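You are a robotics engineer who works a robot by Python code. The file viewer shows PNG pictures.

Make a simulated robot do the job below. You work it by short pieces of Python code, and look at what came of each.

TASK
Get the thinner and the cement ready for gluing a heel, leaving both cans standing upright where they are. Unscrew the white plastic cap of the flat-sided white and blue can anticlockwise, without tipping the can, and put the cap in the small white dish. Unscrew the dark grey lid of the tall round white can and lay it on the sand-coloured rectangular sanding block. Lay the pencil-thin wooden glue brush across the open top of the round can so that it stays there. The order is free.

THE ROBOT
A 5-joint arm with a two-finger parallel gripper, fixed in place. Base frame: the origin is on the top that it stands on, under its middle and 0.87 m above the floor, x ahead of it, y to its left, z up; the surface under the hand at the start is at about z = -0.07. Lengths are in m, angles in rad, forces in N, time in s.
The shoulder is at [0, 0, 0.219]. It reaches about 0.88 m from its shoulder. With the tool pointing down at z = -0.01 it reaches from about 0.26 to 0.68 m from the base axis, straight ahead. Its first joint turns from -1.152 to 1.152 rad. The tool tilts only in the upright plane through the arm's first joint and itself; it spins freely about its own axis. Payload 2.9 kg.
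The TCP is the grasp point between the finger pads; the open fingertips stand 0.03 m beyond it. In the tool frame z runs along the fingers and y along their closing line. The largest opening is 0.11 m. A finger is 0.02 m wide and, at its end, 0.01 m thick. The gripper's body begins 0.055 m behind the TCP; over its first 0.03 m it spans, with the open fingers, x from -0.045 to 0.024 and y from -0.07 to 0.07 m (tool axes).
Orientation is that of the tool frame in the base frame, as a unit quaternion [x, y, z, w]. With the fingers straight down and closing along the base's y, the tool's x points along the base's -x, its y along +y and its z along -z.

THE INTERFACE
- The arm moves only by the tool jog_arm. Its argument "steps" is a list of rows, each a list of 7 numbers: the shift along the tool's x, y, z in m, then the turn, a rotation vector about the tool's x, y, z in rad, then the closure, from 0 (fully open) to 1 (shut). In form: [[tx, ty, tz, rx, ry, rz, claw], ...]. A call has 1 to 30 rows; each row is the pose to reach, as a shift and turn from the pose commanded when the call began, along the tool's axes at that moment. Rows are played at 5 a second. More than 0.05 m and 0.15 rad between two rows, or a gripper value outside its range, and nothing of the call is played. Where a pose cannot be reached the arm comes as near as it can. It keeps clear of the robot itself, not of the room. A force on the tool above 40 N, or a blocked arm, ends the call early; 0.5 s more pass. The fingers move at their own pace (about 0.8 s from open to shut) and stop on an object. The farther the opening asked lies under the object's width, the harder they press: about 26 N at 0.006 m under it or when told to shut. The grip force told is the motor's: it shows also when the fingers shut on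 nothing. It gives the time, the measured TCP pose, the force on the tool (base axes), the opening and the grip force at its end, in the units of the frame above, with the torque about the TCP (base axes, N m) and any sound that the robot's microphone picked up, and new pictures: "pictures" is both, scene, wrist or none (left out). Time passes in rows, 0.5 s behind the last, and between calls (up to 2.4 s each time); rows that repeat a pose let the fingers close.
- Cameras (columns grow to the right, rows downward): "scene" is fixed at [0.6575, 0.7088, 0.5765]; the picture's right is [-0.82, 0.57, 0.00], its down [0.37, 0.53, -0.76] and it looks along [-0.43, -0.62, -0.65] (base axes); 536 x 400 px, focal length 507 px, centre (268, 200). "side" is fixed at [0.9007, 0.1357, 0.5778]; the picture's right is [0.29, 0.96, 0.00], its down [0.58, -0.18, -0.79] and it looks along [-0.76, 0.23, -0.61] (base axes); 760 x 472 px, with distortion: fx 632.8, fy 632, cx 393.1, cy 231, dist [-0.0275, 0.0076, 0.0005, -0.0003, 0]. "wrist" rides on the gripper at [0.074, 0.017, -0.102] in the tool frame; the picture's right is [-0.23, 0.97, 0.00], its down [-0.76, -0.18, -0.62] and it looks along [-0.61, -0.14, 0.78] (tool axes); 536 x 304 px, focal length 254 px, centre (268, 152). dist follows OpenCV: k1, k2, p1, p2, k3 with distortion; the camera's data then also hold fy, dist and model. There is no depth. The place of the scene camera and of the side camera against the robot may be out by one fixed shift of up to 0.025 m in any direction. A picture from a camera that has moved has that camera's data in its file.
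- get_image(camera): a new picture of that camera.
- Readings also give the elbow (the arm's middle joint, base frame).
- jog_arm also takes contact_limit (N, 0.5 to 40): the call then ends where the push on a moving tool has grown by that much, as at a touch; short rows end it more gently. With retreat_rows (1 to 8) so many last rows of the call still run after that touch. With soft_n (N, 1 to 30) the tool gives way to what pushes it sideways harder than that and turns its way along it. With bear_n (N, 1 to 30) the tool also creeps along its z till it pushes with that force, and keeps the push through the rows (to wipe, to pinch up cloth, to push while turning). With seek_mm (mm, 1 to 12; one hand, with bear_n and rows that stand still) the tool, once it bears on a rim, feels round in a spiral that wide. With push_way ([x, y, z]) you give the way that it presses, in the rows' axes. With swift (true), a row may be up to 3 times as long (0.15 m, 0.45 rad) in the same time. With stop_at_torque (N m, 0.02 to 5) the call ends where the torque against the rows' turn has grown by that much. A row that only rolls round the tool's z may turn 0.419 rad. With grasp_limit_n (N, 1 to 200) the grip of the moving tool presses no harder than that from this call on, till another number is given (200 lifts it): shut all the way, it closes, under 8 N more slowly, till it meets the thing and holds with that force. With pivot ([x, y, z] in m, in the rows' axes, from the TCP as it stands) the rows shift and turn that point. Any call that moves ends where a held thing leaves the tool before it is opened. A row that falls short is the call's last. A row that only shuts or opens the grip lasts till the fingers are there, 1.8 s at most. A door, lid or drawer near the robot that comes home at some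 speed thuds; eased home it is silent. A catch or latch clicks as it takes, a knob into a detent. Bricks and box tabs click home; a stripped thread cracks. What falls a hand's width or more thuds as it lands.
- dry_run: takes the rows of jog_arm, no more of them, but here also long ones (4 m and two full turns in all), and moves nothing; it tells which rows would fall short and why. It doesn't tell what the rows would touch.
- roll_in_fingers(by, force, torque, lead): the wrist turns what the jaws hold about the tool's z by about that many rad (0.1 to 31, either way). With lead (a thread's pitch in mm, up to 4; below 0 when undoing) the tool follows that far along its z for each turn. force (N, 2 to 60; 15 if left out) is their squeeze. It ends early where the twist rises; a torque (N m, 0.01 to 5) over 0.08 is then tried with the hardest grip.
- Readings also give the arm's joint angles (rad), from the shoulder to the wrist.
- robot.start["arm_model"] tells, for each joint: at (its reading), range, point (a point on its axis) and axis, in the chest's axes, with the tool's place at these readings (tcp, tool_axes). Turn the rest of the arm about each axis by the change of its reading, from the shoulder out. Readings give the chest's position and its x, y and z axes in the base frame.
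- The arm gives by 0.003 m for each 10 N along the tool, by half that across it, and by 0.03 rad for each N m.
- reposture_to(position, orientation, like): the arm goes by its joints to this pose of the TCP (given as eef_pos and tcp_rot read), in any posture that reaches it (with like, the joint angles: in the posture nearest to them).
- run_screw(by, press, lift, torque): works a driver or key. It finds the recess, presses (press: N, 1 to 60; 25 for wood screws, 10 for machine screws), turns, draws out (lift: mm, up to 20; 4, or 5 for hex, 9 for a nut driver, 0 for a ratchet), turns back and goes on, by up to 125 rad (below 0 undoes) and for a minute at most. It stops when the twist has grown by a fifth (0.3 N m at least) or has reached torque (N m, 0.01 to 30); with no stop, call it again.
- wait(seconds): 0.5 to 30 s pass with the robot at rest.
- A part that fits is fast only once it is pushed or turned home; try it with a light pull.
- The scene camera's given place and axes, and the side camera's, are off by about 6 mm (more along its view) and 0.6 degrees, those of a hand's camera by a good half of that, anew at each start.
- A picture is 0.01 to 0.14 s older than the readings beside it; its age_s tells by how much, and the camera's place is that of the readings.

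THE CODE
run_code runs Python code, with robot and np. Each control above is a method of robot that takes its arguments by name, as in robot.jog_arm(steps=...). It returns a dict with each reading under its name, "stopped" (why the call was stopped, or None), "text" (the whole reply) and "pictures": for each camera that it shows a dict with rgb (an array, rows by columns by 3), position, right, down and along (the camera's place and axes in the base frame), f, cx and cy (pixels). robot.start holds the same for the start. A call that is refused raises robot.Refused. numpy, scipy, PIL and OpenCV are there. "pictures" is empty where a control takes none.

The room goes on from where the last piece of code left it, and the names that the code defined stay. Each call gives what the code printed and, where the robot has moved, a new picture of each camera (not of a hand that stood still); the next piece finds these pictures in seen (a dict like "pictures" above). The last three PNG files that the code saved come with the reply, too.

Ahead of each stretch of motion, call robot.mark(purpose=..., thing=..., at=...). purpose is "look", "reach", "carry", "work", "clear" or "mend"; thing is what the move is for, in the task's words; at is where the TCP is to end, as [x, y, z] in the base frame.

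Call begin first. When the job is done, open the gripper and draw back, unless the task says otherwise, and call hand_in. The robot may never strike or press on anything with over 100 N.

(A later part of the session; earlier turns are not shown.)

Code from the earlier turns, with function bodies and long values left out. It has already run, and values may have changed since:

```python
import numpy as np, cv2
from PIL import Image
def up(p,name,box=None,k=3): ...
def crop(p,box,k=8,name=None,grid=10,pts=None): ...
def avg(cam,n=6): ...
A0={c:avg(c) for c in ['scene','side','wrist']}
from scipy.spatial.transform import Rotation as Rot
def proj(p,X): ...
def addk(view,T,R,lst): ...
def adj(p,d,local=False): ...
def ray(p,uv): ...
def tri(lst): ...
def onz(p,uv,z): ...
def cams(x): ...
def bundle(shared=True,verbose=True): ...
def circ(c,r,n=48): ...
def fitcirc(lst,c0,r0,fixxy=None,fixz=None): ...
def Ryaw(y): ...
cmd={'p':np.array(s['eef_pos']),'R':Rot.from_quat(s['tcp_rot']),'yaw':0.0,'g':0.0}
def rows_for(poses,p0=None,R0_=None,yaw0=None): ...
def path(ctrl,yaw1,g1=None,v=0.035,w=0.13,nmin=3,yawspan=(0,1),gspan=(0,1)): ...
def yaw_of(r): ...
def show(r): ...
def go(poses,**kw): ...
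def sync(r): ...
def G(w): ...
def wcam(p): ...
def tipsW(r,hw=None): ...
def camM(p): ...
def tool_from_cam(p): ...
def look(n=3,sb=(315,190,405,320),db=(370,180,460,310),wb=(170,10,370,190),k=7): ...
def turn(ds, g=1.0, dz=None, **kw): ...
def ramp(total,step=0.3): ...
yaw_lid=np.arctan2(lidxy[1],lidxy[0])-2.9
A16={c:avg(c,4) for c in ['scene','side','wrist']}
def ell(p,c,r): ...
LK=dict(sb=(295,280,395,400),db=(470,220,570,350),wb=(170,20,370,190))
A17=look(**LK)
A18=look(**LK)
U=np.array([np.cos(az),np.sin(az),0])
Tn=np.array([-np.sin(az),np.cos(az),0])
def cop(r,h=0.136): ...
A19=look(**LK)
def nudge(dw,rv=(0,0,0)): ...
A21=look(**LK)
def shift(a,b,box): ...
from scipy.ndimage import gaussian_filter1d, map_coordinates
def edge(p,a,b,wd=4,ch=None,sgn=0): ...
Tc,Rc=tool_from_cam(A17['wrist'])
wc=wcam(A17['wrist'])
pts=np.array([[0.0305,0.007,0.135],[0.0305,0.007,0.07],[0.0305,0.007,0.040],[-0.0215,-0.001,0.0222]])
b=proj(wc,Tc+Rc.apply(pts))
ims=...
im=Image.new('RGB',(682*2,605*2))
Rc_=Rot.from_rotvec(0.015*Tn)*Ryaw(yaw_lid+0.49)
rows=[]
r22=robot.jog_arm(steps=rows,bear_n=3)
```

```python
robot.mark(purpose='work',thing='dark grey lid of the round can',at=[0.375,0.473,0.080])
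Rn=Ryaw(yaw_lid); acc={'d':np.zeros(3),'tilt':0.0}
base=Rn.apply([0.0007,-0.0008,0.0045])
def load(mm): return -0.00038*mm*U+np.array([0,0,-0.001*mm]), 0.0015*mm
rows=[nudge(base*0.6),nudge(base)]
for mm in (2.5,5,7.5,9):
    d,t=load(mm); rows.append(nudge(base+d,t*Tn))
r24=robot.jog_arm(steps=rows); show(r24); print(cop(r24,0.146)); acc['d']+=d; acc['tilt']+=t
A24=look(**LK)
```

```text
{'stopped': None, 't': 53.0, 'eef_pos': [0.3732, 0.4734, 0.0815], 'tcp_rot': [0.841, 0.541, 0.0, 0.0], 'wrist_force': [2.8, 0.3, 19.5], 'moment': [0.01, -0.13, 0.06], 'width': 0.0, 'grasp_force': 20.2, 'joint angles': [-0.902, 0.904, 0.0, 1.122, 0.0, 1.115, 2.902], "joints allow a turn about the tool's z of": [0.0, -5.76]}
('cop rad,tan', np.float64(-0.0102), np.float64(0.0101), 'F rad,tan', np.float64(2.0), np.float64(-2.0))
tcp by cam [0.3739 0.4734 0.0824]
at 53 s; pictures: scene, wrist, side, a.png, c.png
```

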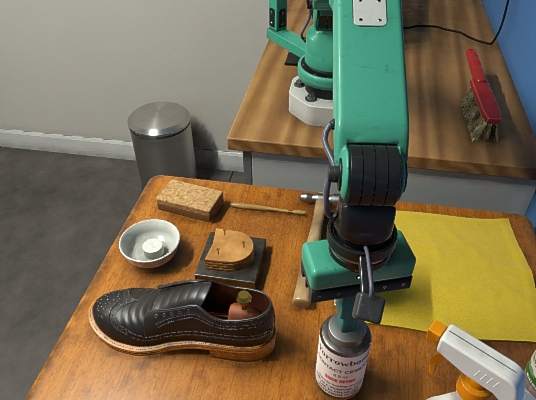

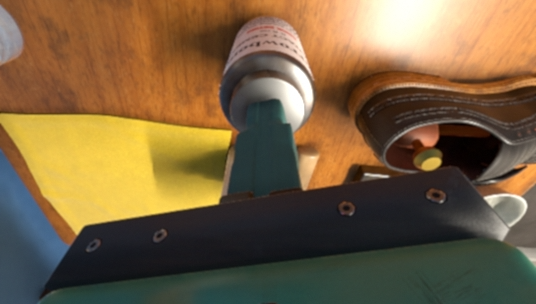

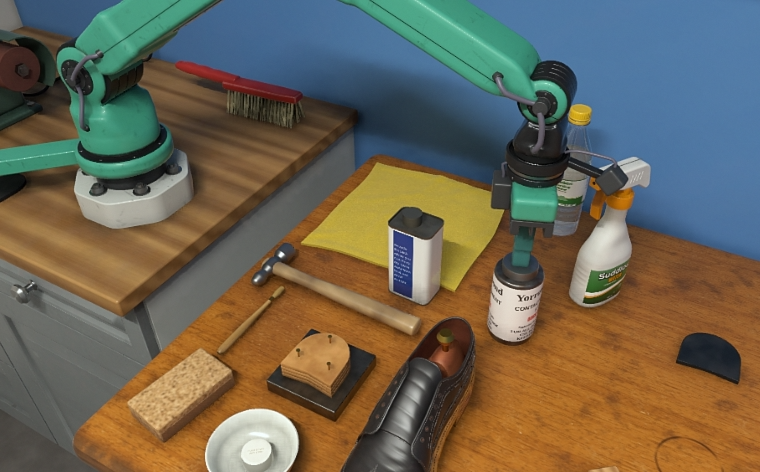

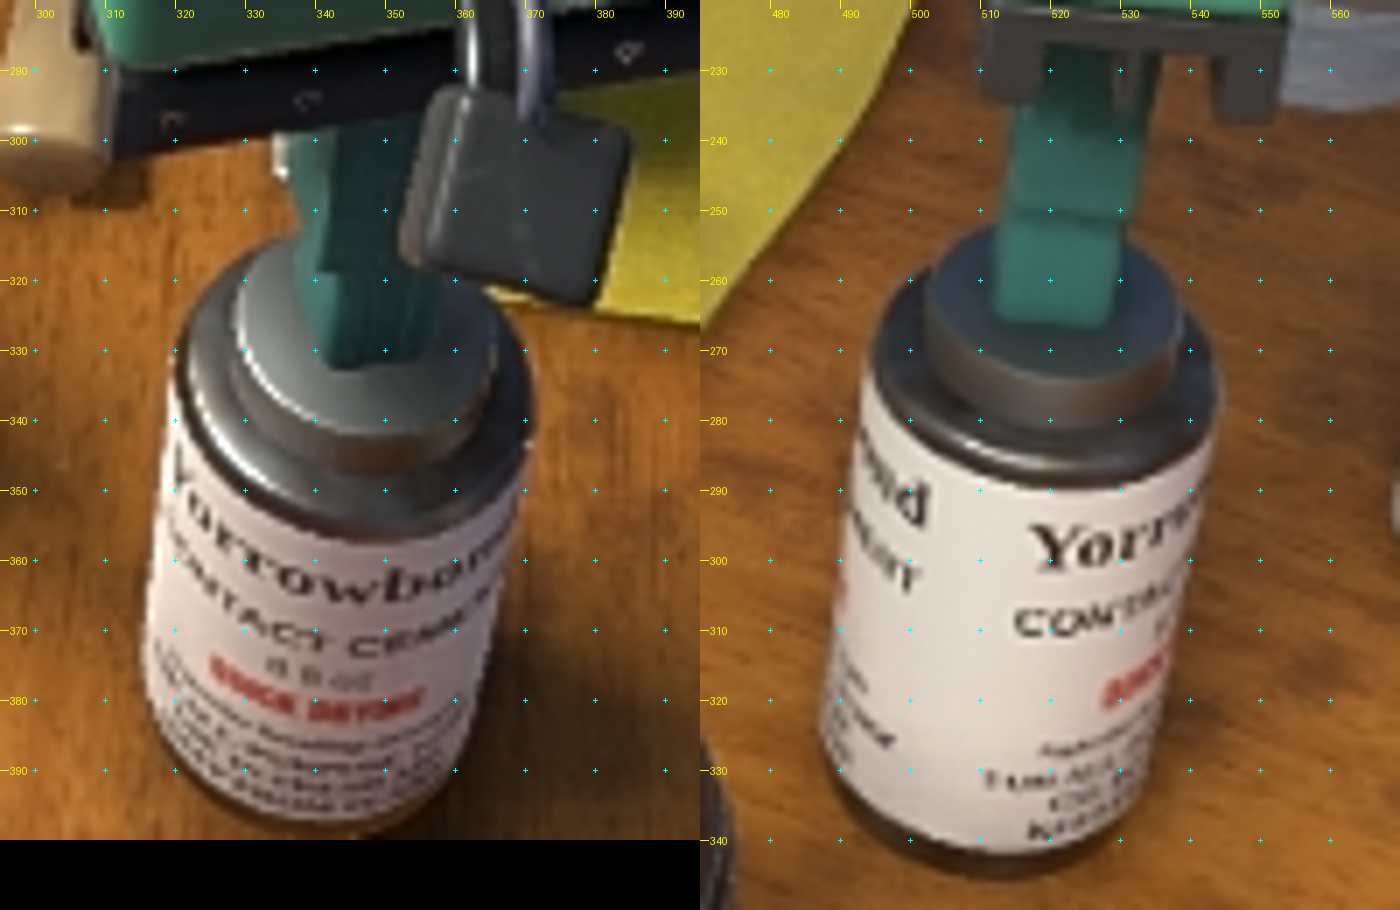

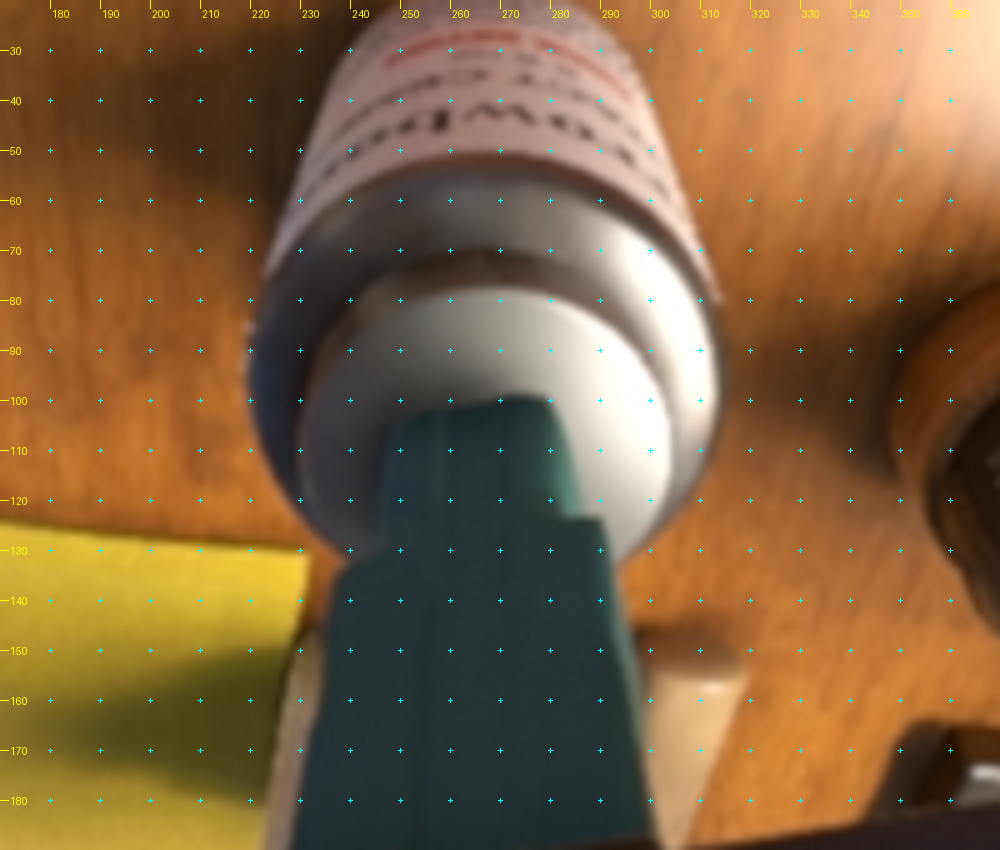

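```python
def nudge(dw,rv=(0,0,0),g=None):
    return [*map(float,Rn.inv().apply(dw)),*map(float,Rn.inv().apply(rv)),float(g)]
gt=G(0.0355)
robot.mark(purpose='mend',thing='dark grey lid of the round can',at=[0.375,0.473,0.084])
d0,t0=acc['d'].copy(),acc['tilt']; upz=np.array([0,0,0.0045])
r=robot.jog_arm(steps=[nudge(-d0*0.5,-t0*0.5*Tn,1),nudge(-d0,-t0*Tn,1),nudge(-d0+upz,-t0*Tn,1),nudge(-d0+upz,-t0*Tn,gt)]); show(r)
robot.mark(purpose='work',thing='dark grey lid of the round can',at=[0.375,0.473,0.082])
def load(mm): return -0.00028*mm*U+np.array([0,0,-0.001*mm]), 0.0012*mm
if r['stopped'] is None and 0.033<r['width']<0.038:
    rows=[nudge(-upz,g=gt)]
    for mm in (4,8,11,13.5):
        d,t=load(mm); rows.append(nudge(-upz+d,t*Tn,gt))
    r25=robot.jog_arm(steps=rows); show(r25); print(cop(r25,0.148)); acc['d']=d; acc['tilt']=t
A25=look(**LK)
```

```text
{'stopped': None, 't': 54.3, 'eef_pos': [0.3722, 0.4745, 0.0833], 'tcp_rot': [0.841, 0.541, -0.001, 0.001], 'wrist_force': [0.1, 0.4, 0.4], 'moment': [0.02, 0.01, 0.04], 'width': 0.0361, 'grasp_force': 0.1, 'joint angles': [-0.906, 0.906, 0.0, 1.115, 0.0, 1.124, 2.906], "joints allow a turn about the tool's z of": [0.0, -5.76]}
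{'stopped': None, 't': 55.6, 'eef_pos': [0.373, 0.475, 0.0807], 'tcp_rot': [0.842, 0.54, 0.001, -0.002], 'wrist_force': [0.3, 1.9, 26.8], 'moment': [0.04, -0.11, 0.0], 'width': 0.0361, 'grasp_force': 0.1, 'joint angles': [-0.906, 0.906, 0.0, 1.122, 0.0, 1.114, 2.906], "joints allow a turn about the tool's z of": [0.0, -5.76]}
('cop rad,tan', np.float64(-0.0055), np.float64(-0.0075), 'F rad,tan', np.float64(1.7), np.float64(0.9))
tcp by cam [0.3733 0.4743 0.0818]
at 56 s; pictures: scene, wrist, side, a.png, c.png
```

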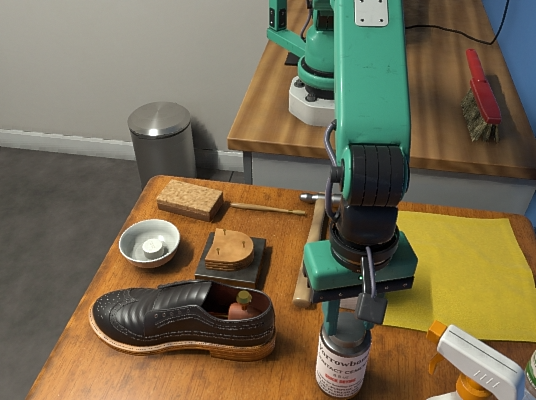

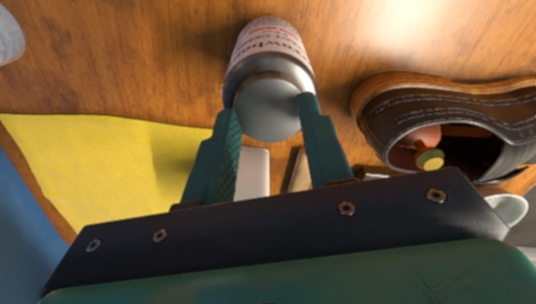

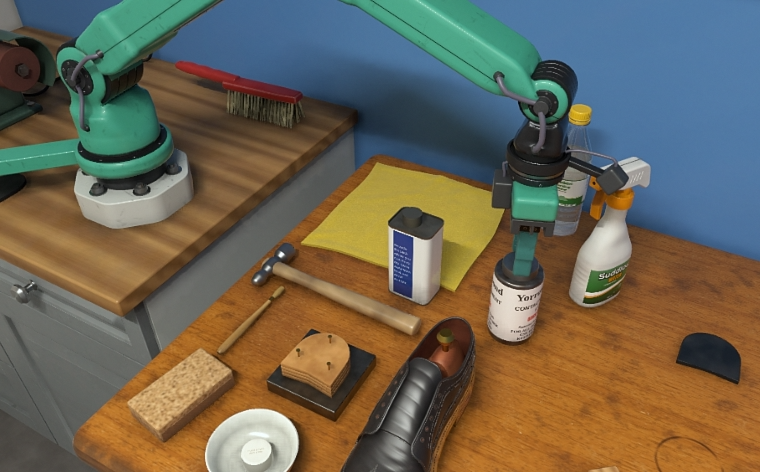

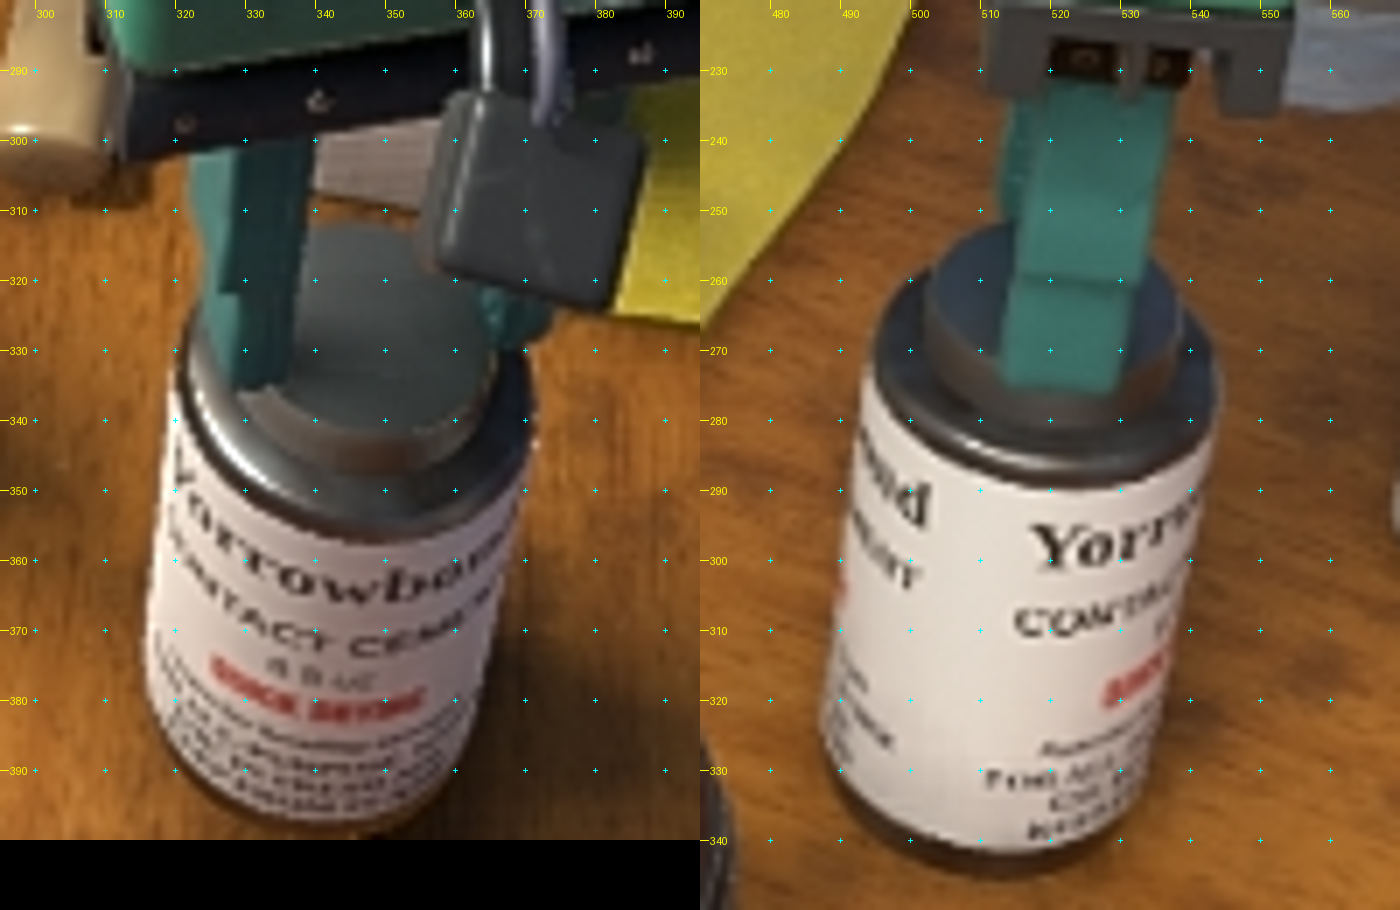

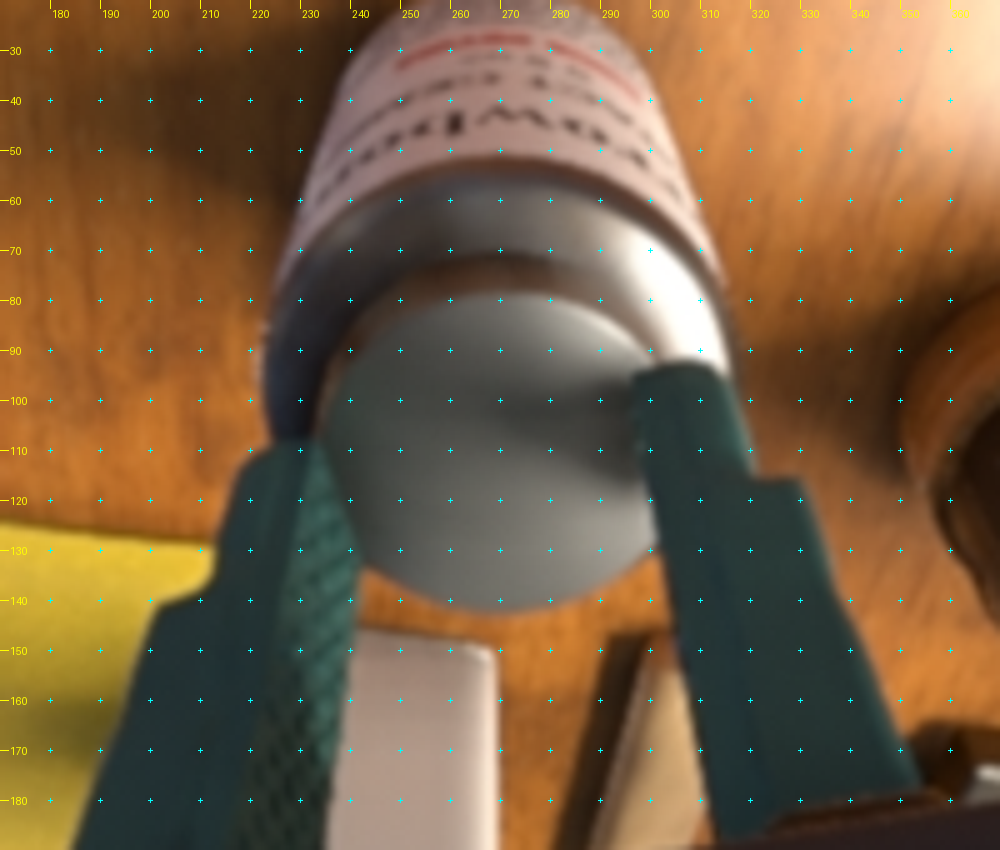

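```python
d,t=load(4)
r26=robot.jog_arm(steps=[nudge(d*0.6,t*0.6*Tn,gt),nudge(d,t*Tn,gt)]); show(r26); print(cop(r26,0.148)); acc['d']=acc['d']+d; acc['tilt']+=t
if r26['stopped'] is None and r26['width']<0.038:
    more=float(np.clip((36-r26['wrist_force'][2])*0.0004,-0.001,0.001)); print(more); acc['d']=acc['d']-[0,0,more]
    r27=turn([0.01,0.05,0.12,0.20,0.28],g=gt,dz=[-more]*5,pivot=[0,0.002,0]); print(cop(r27,0.148))
A27=look(**LK)
print(shift(A25['side'],A27['side'],(497,292,535,335)))
```

```text
{'stopped': None, 't': 56.2, 'eef_pos': [0.3731, 0.4749, 0.0806], 'tcp_rot': [0.841, 0.541, 0.001, -0.002], 'wrist_force': [-1.4, 4.0, 32.8], 'moment': [0.1, -0.02, -0.05], 'width': 0.0361, 'grasp_force': 0.0, 'joint angles': [-0.906, 0.906, 0.0, 1.122, 0.0, 1.114, 2.904], "joints allow a turn about the tool's z of": [0.0, -5.76]}
('cop rad,tan', np.float64(-0.0075), np.float64(-0.0147), 'F rad,tan', np.float64(2.3), np.float64(3.6))
0.001
{'stopped': None, 't': 57.7, 'eef_pos': [0.3731, 0.4745, 0.0808], 'tcp_rot': [0.76, 0.65, 0.001, 0.001], 'wrist_force': [-1.6, 2.0, 35.3], 'moment': [0.04, -0.01, -0.11], 'width': 0.0361, 'grasp_force': 0.0, 'joint angles': [-0.906, 0.904, 0.0, 1.124, 0.0, 1.114, 2.63], "joints allow a turn about the tool's z of": [0.349, -5.585]}
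('cop rad,tan', np.float64(-0.0014), np.float64(-0.01), 'F rad,tan', np.float64(0.6), np.float64(2.5))
tcp by cam [0.3736 0.4736 0.0804]
(0.99, array([0.  , 0.09]))
at 58 s; pictures: scene, wrist, side, a.png, c.png
```

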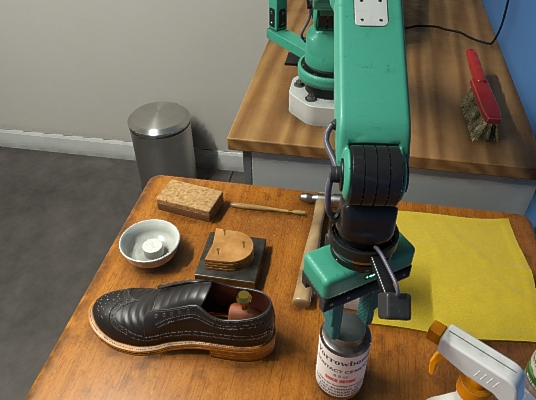

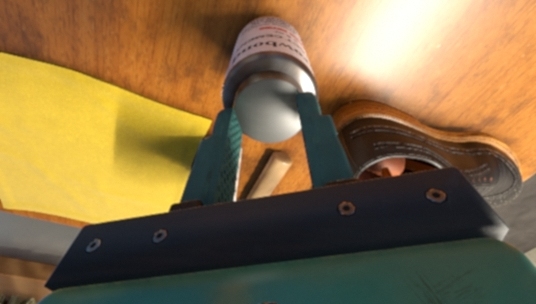

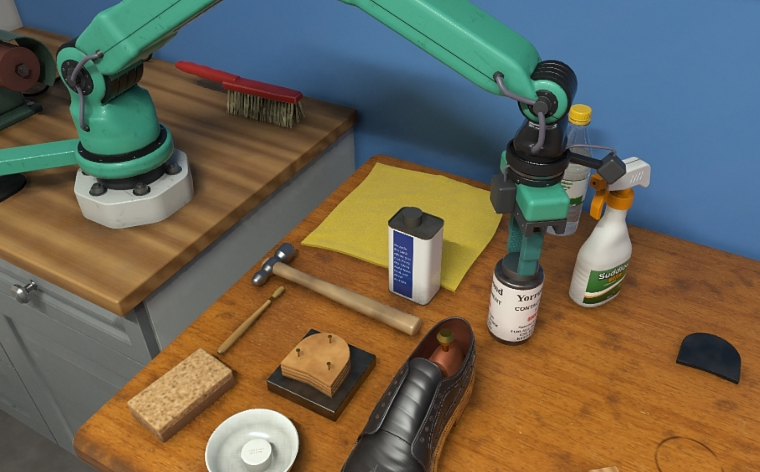

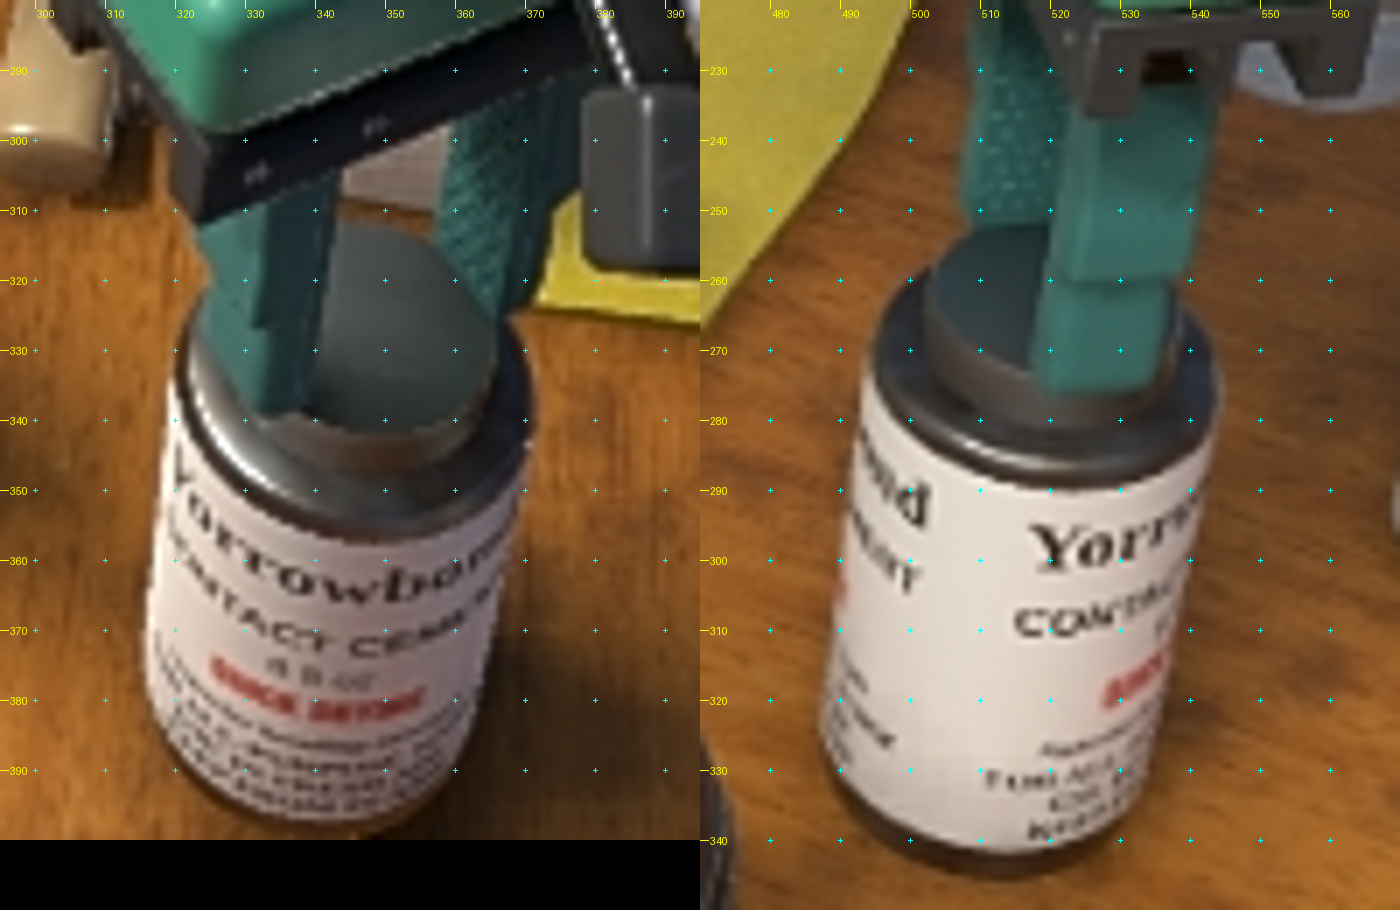

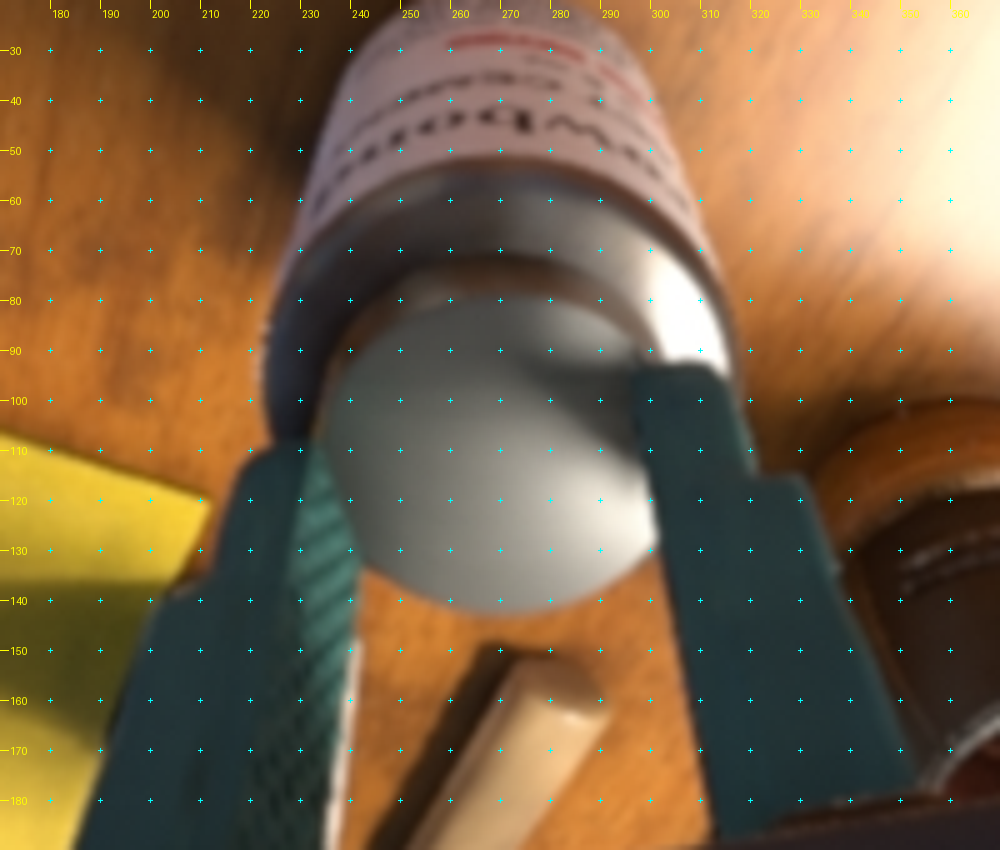

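```python
y0=yaw_lid+0.28; Rc_=Rot.from_rotvec(acc['tilt']*Tn)*Ryaw(y0)
def mk(ds):
    rows=[]
    for i,a in enumerate(ds):
        f=min(1,(i+1)/3); d,t=load(-11*f); d=d+[0,0,0.0006*f]
        Rt=Rot.from_rotvec((acc['tilt']+t)*Tn)*Ryaw(y0+a)
        rows.append([*map(float,Rc_.inv().apply(d)),*map(float,(Rc_.inv()*Rt).as_rotvec()),gt])
    return rows,d,t
try:
    rows,d,t=mk([0.05,0.17,0.31,0.55,0.85,1.15,1.45,1.75,1.95]); r28=robot.jog_arm(steps=rows,pivot=[0,0.002,0])
except robot.Refused as e:
    print(e); rows,d,t=mk(ramp(1.95,0.14)); r28=robot.jog_arm(steps=rows,pivot=[0,0.002,0])
show(r28); acc['d']=acc['d']+d; acc['tilt']+=t; y0+=1.95; print(acc)
A28=look(**LK)
print(shift(A25['side'],A28['side'],(497,292,535,335)))
for A in (A25,A27,A28): print(edge(A['side'],(518,246),(518,256),1,(1,0,-1),-1),edge(A['side'],(514,269),(514,278),1,(1,0,-1),1))
```

```text
{'stopped': None, 't': 59.9, 'eef_pos': [0.3747, 0.4724, 0.0832], 'tcp_rot': [-0.113, 0.994, -0.001, 0.001], 'wrist_force': [-1.6, 1.7, 18.5], 'moment': [0.16, 0.09, -0.02], 'width': 0.0361, 'grasp_force': 0.0, 'joint angles': [-0.901, 0.902, 0.0, 1.121, 0.0, 1.117, 0.674], "joints allow a turn about the tool's z of": [2.269, -3.665]}
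{'d': array([-0.0011, -0.0014, -0.0069]), 'tilt': 0.0078}
tcp by cam [0.3756 0.472  0.084 ]
(0.986, array([0.05, 0.11]))
[518.  247.4] [514.   275.05]
[518.   254.85] [514.   271.85]
[518.   250.35] [514.  271.6]
at 60 s; pictures: scene, wrist, side, a.png, c.png
```

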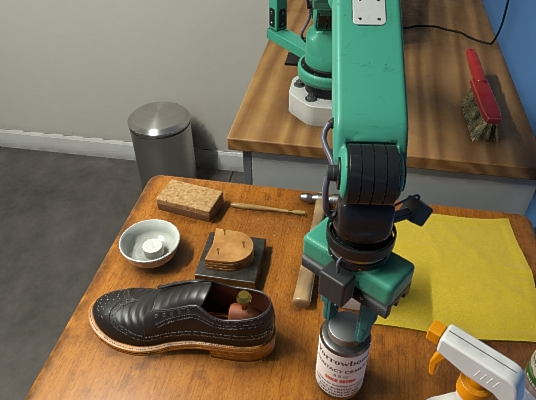

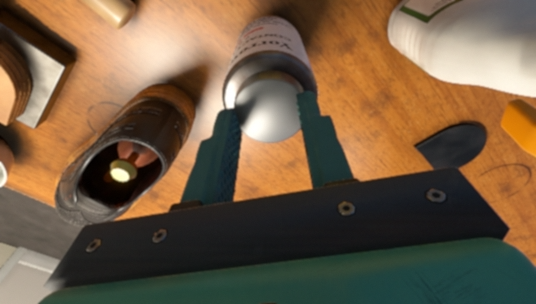

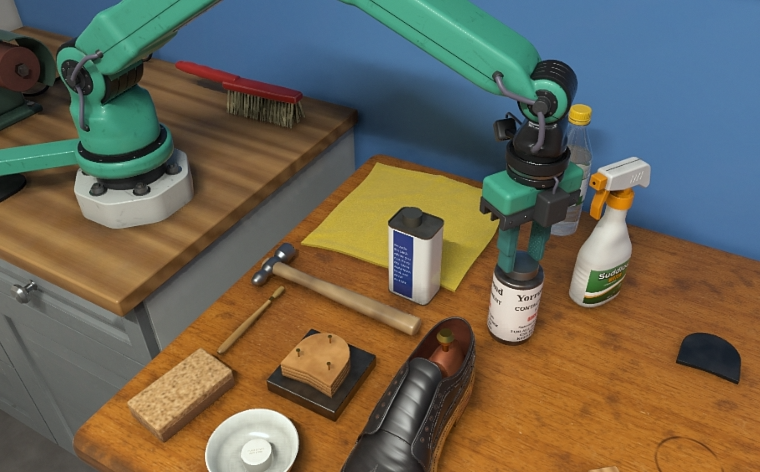

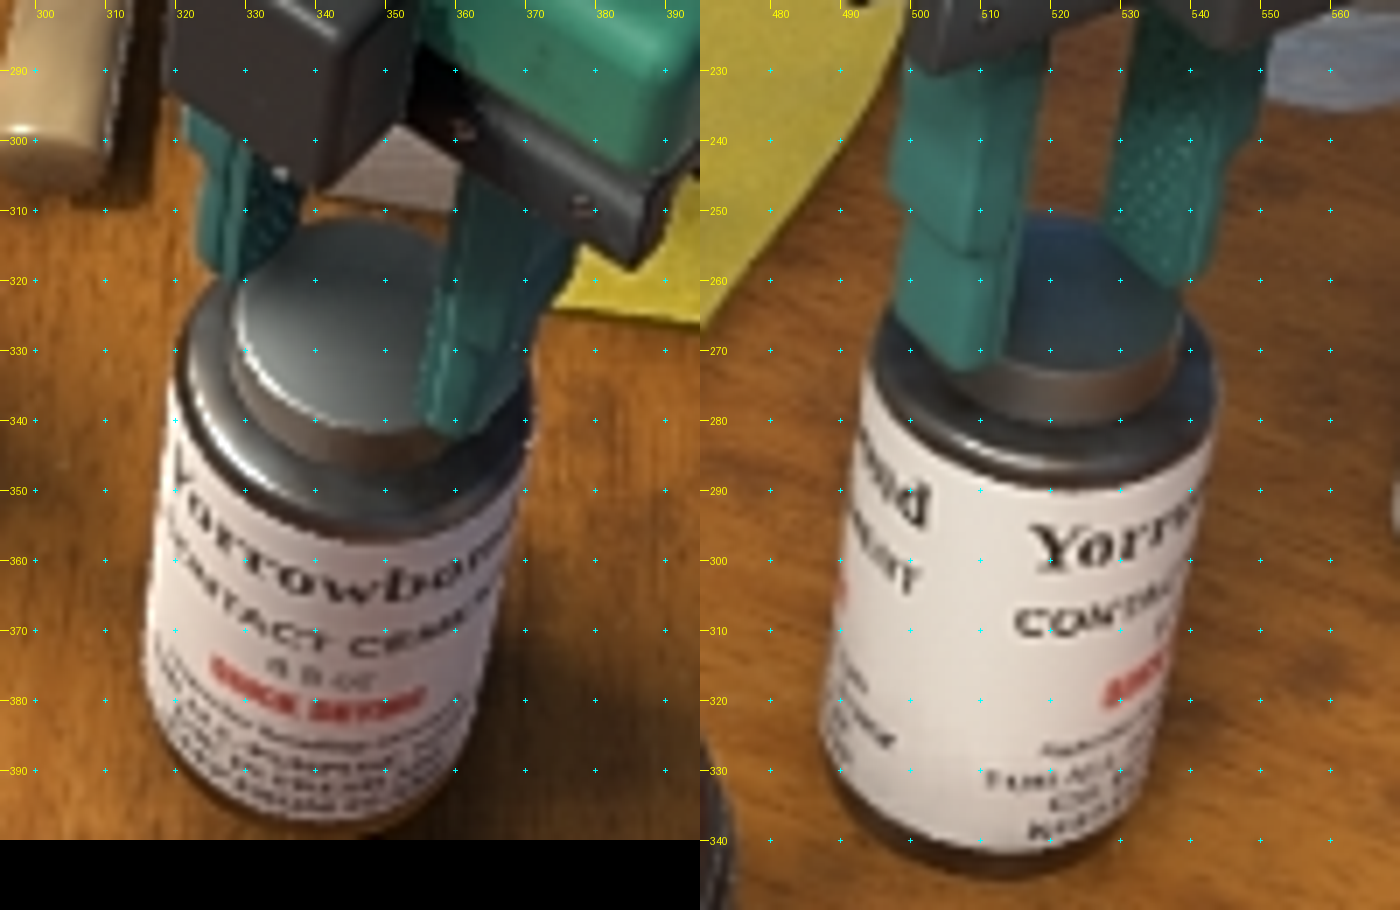

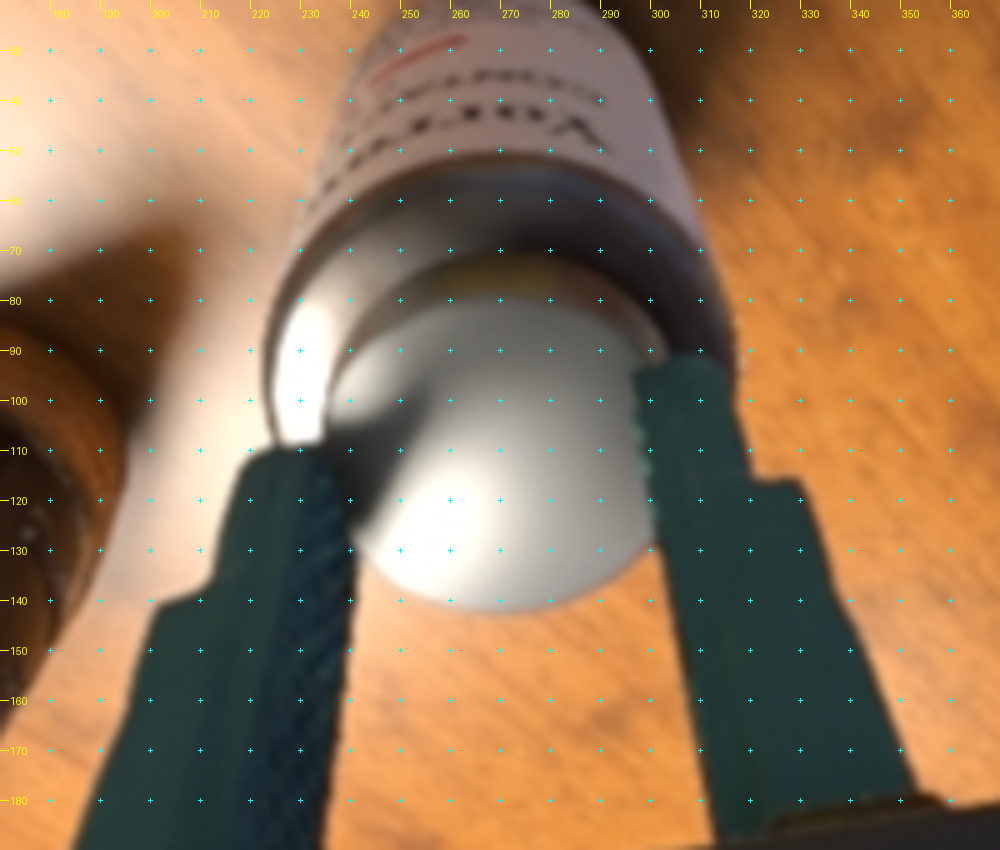

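```python
robot.mark(purpose='work',thing='dark grey lid of the round can',at=[0.374,0.474,0.075])
Rc_=Rot.from_rotvec(acc['tilt']*Tn)*Ryaw(y0); go_=G(0.058)
upv=-acc['d']+[0,0,0.0065]; cen=Ryaw(y0).apply([0,0.002,0])
seq=[(upv*0.5,acc['tilt']*0.3,0,gt),(upv,0,0,gt),(upv+cen,0,-0.05,go_)]
rr=ramp(-2.18,0.36)
for i,a in enumerate(rr):
    f=np.clip((i-2)/(len(rr)-3),0,1); seq.append((upv+cen-[0,0,0.011*f],0,-0.05+a,go_))
def mk(seq): return [[*map(float,Rc_.inv().apply(d)),*map(float,(Rc_.inv()*Rot.from_rotvec(t*Tn)*Ryaw(y0+a)).as_rotvec()),g] for d,t,a,g in seq]
try: r29=robot.jog_arm(steps=mk(seq))
except robot.Refused as e:
    print(e)
else:
    show(r29); sync(r29); cmd['g']=go_
A29=look(**LK)
Tc,Rc=tool_from_cam(A29['wrist'])
for z in (0.022,0.024,0.026): print(z,ell(wcam(A29['wrist']),Tc+Rc.apply([0,0,z]),0.0222)+[3.5,0,3.5,0])
```

```text
row 7 steps farther than a row can; nothing moved
tcp by cam [0.3756 0.472  0.084 ]
0.022 [228.9378  86.6638 306.9011 153.5388]
0.024 [229.3784  85.0582 306.5039 151.5572]
0.026 [229.8097  83.4899 306.1151 149.6139]
at 60 s; pictures: scene, wrist, side, a.png, c.png
```

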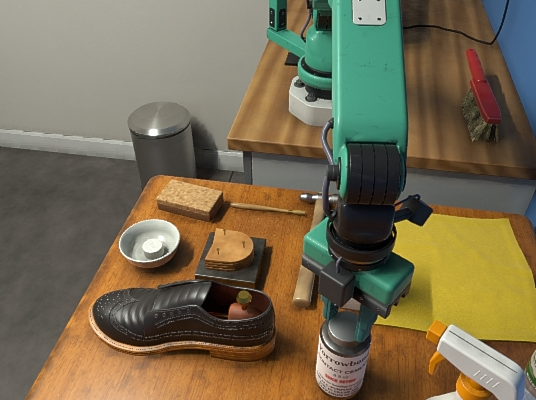

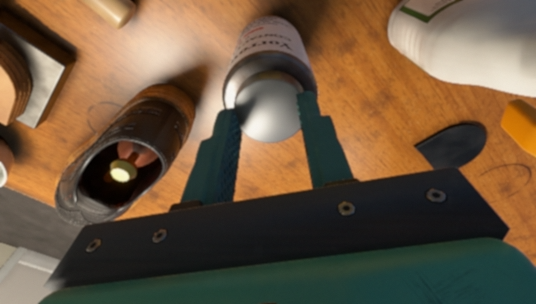

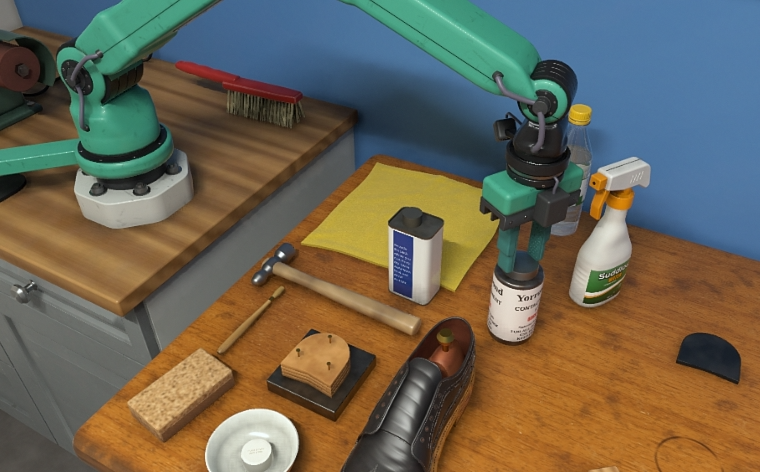

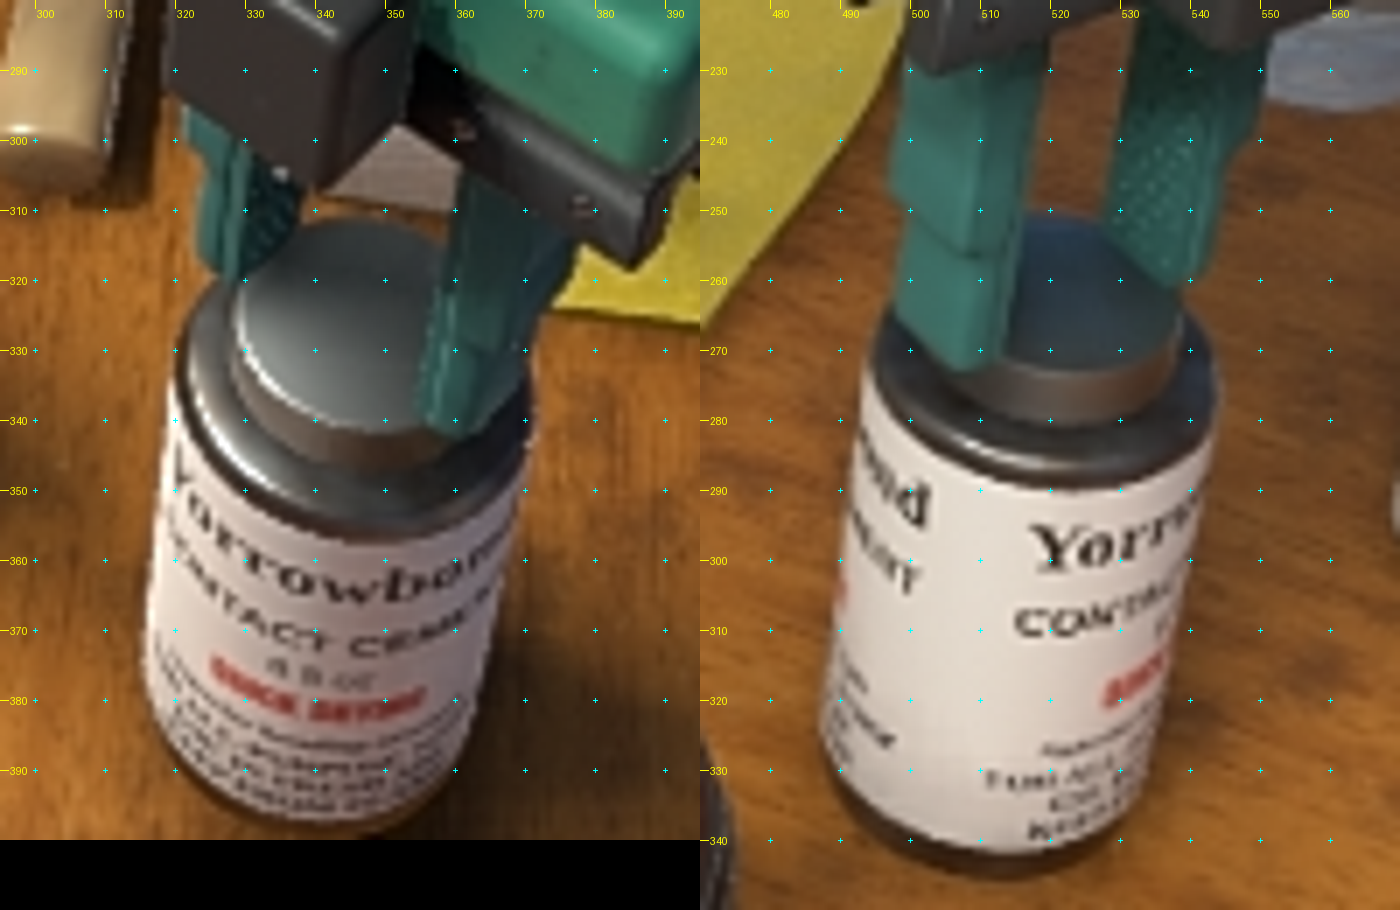

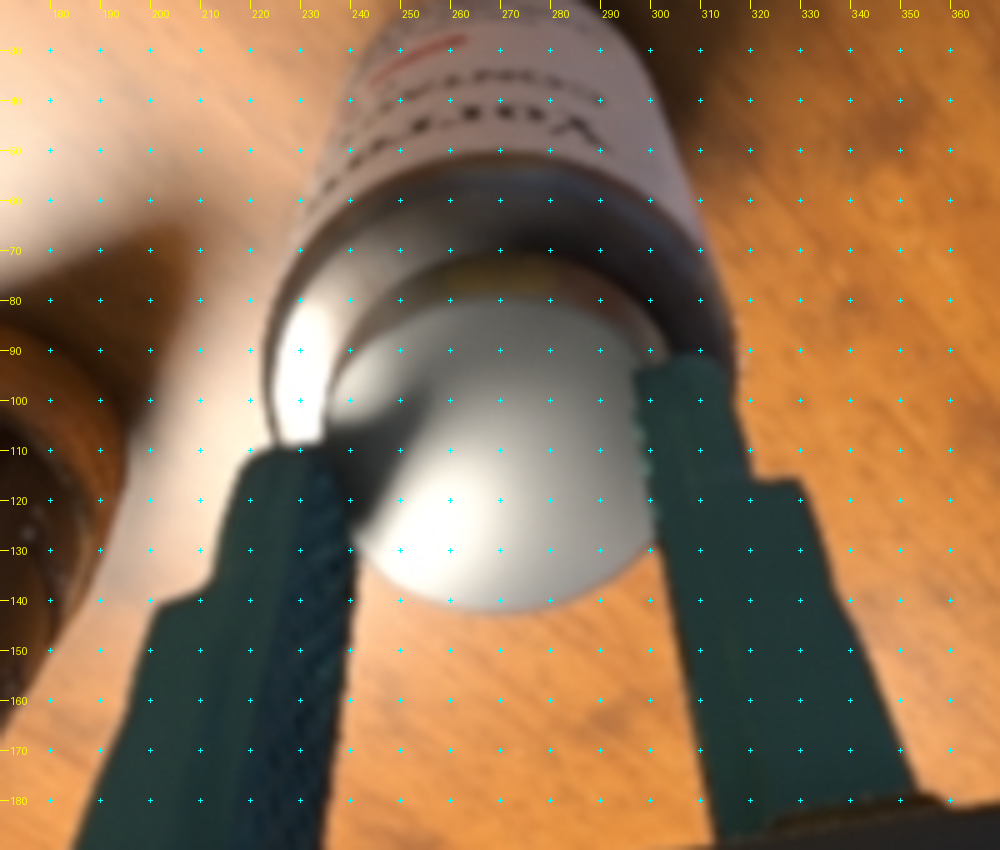

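```python
seq=[(upv*0.5,acc['tilt']*0.3,0,gt),(upv,0,0,gt),(upv+cen,0,-0.05,go_)]
for a in (-0.2,-0.54,-0.88,-1.22,-1.56,-1.9): seq.append((upv+cen,0,a,go_))
for a,f in ((-2.04,0.35),(-2.17,0.75),(-2.23,1.0)): seq.append((upv+cen-[0,0,0.0115*f],0,a,go_))
r29=robot.jog_arm(steps=mk(seq)); show(r29); sync(r29); cmd['g']=go_
A29=look(**LK)
```

```text
{'stopped': None, 't': 62.8, 'eef_pos': [0.3735, 0.4731, 0.074], 'tcp_rot': [0.841, 0.541, -0.001, 0.001], 'wrist_force': [0.9, 0.0, 0.6], 'moment': [0.02, 0.01, -0.03], 'width': 0.0578, 'grasp_force': 0.1, 'joint angles': [-0.901, 0.916, 0.0, 1.124, 0.0, 1.105, 2.901], "joints allow a turn about the tool's z of": [0.0, -5.76]}
tcp by cam [0.3738 0.4714 0.0744]
at 63 s; pictures: scene, wrist, side, a.png, c.png
```

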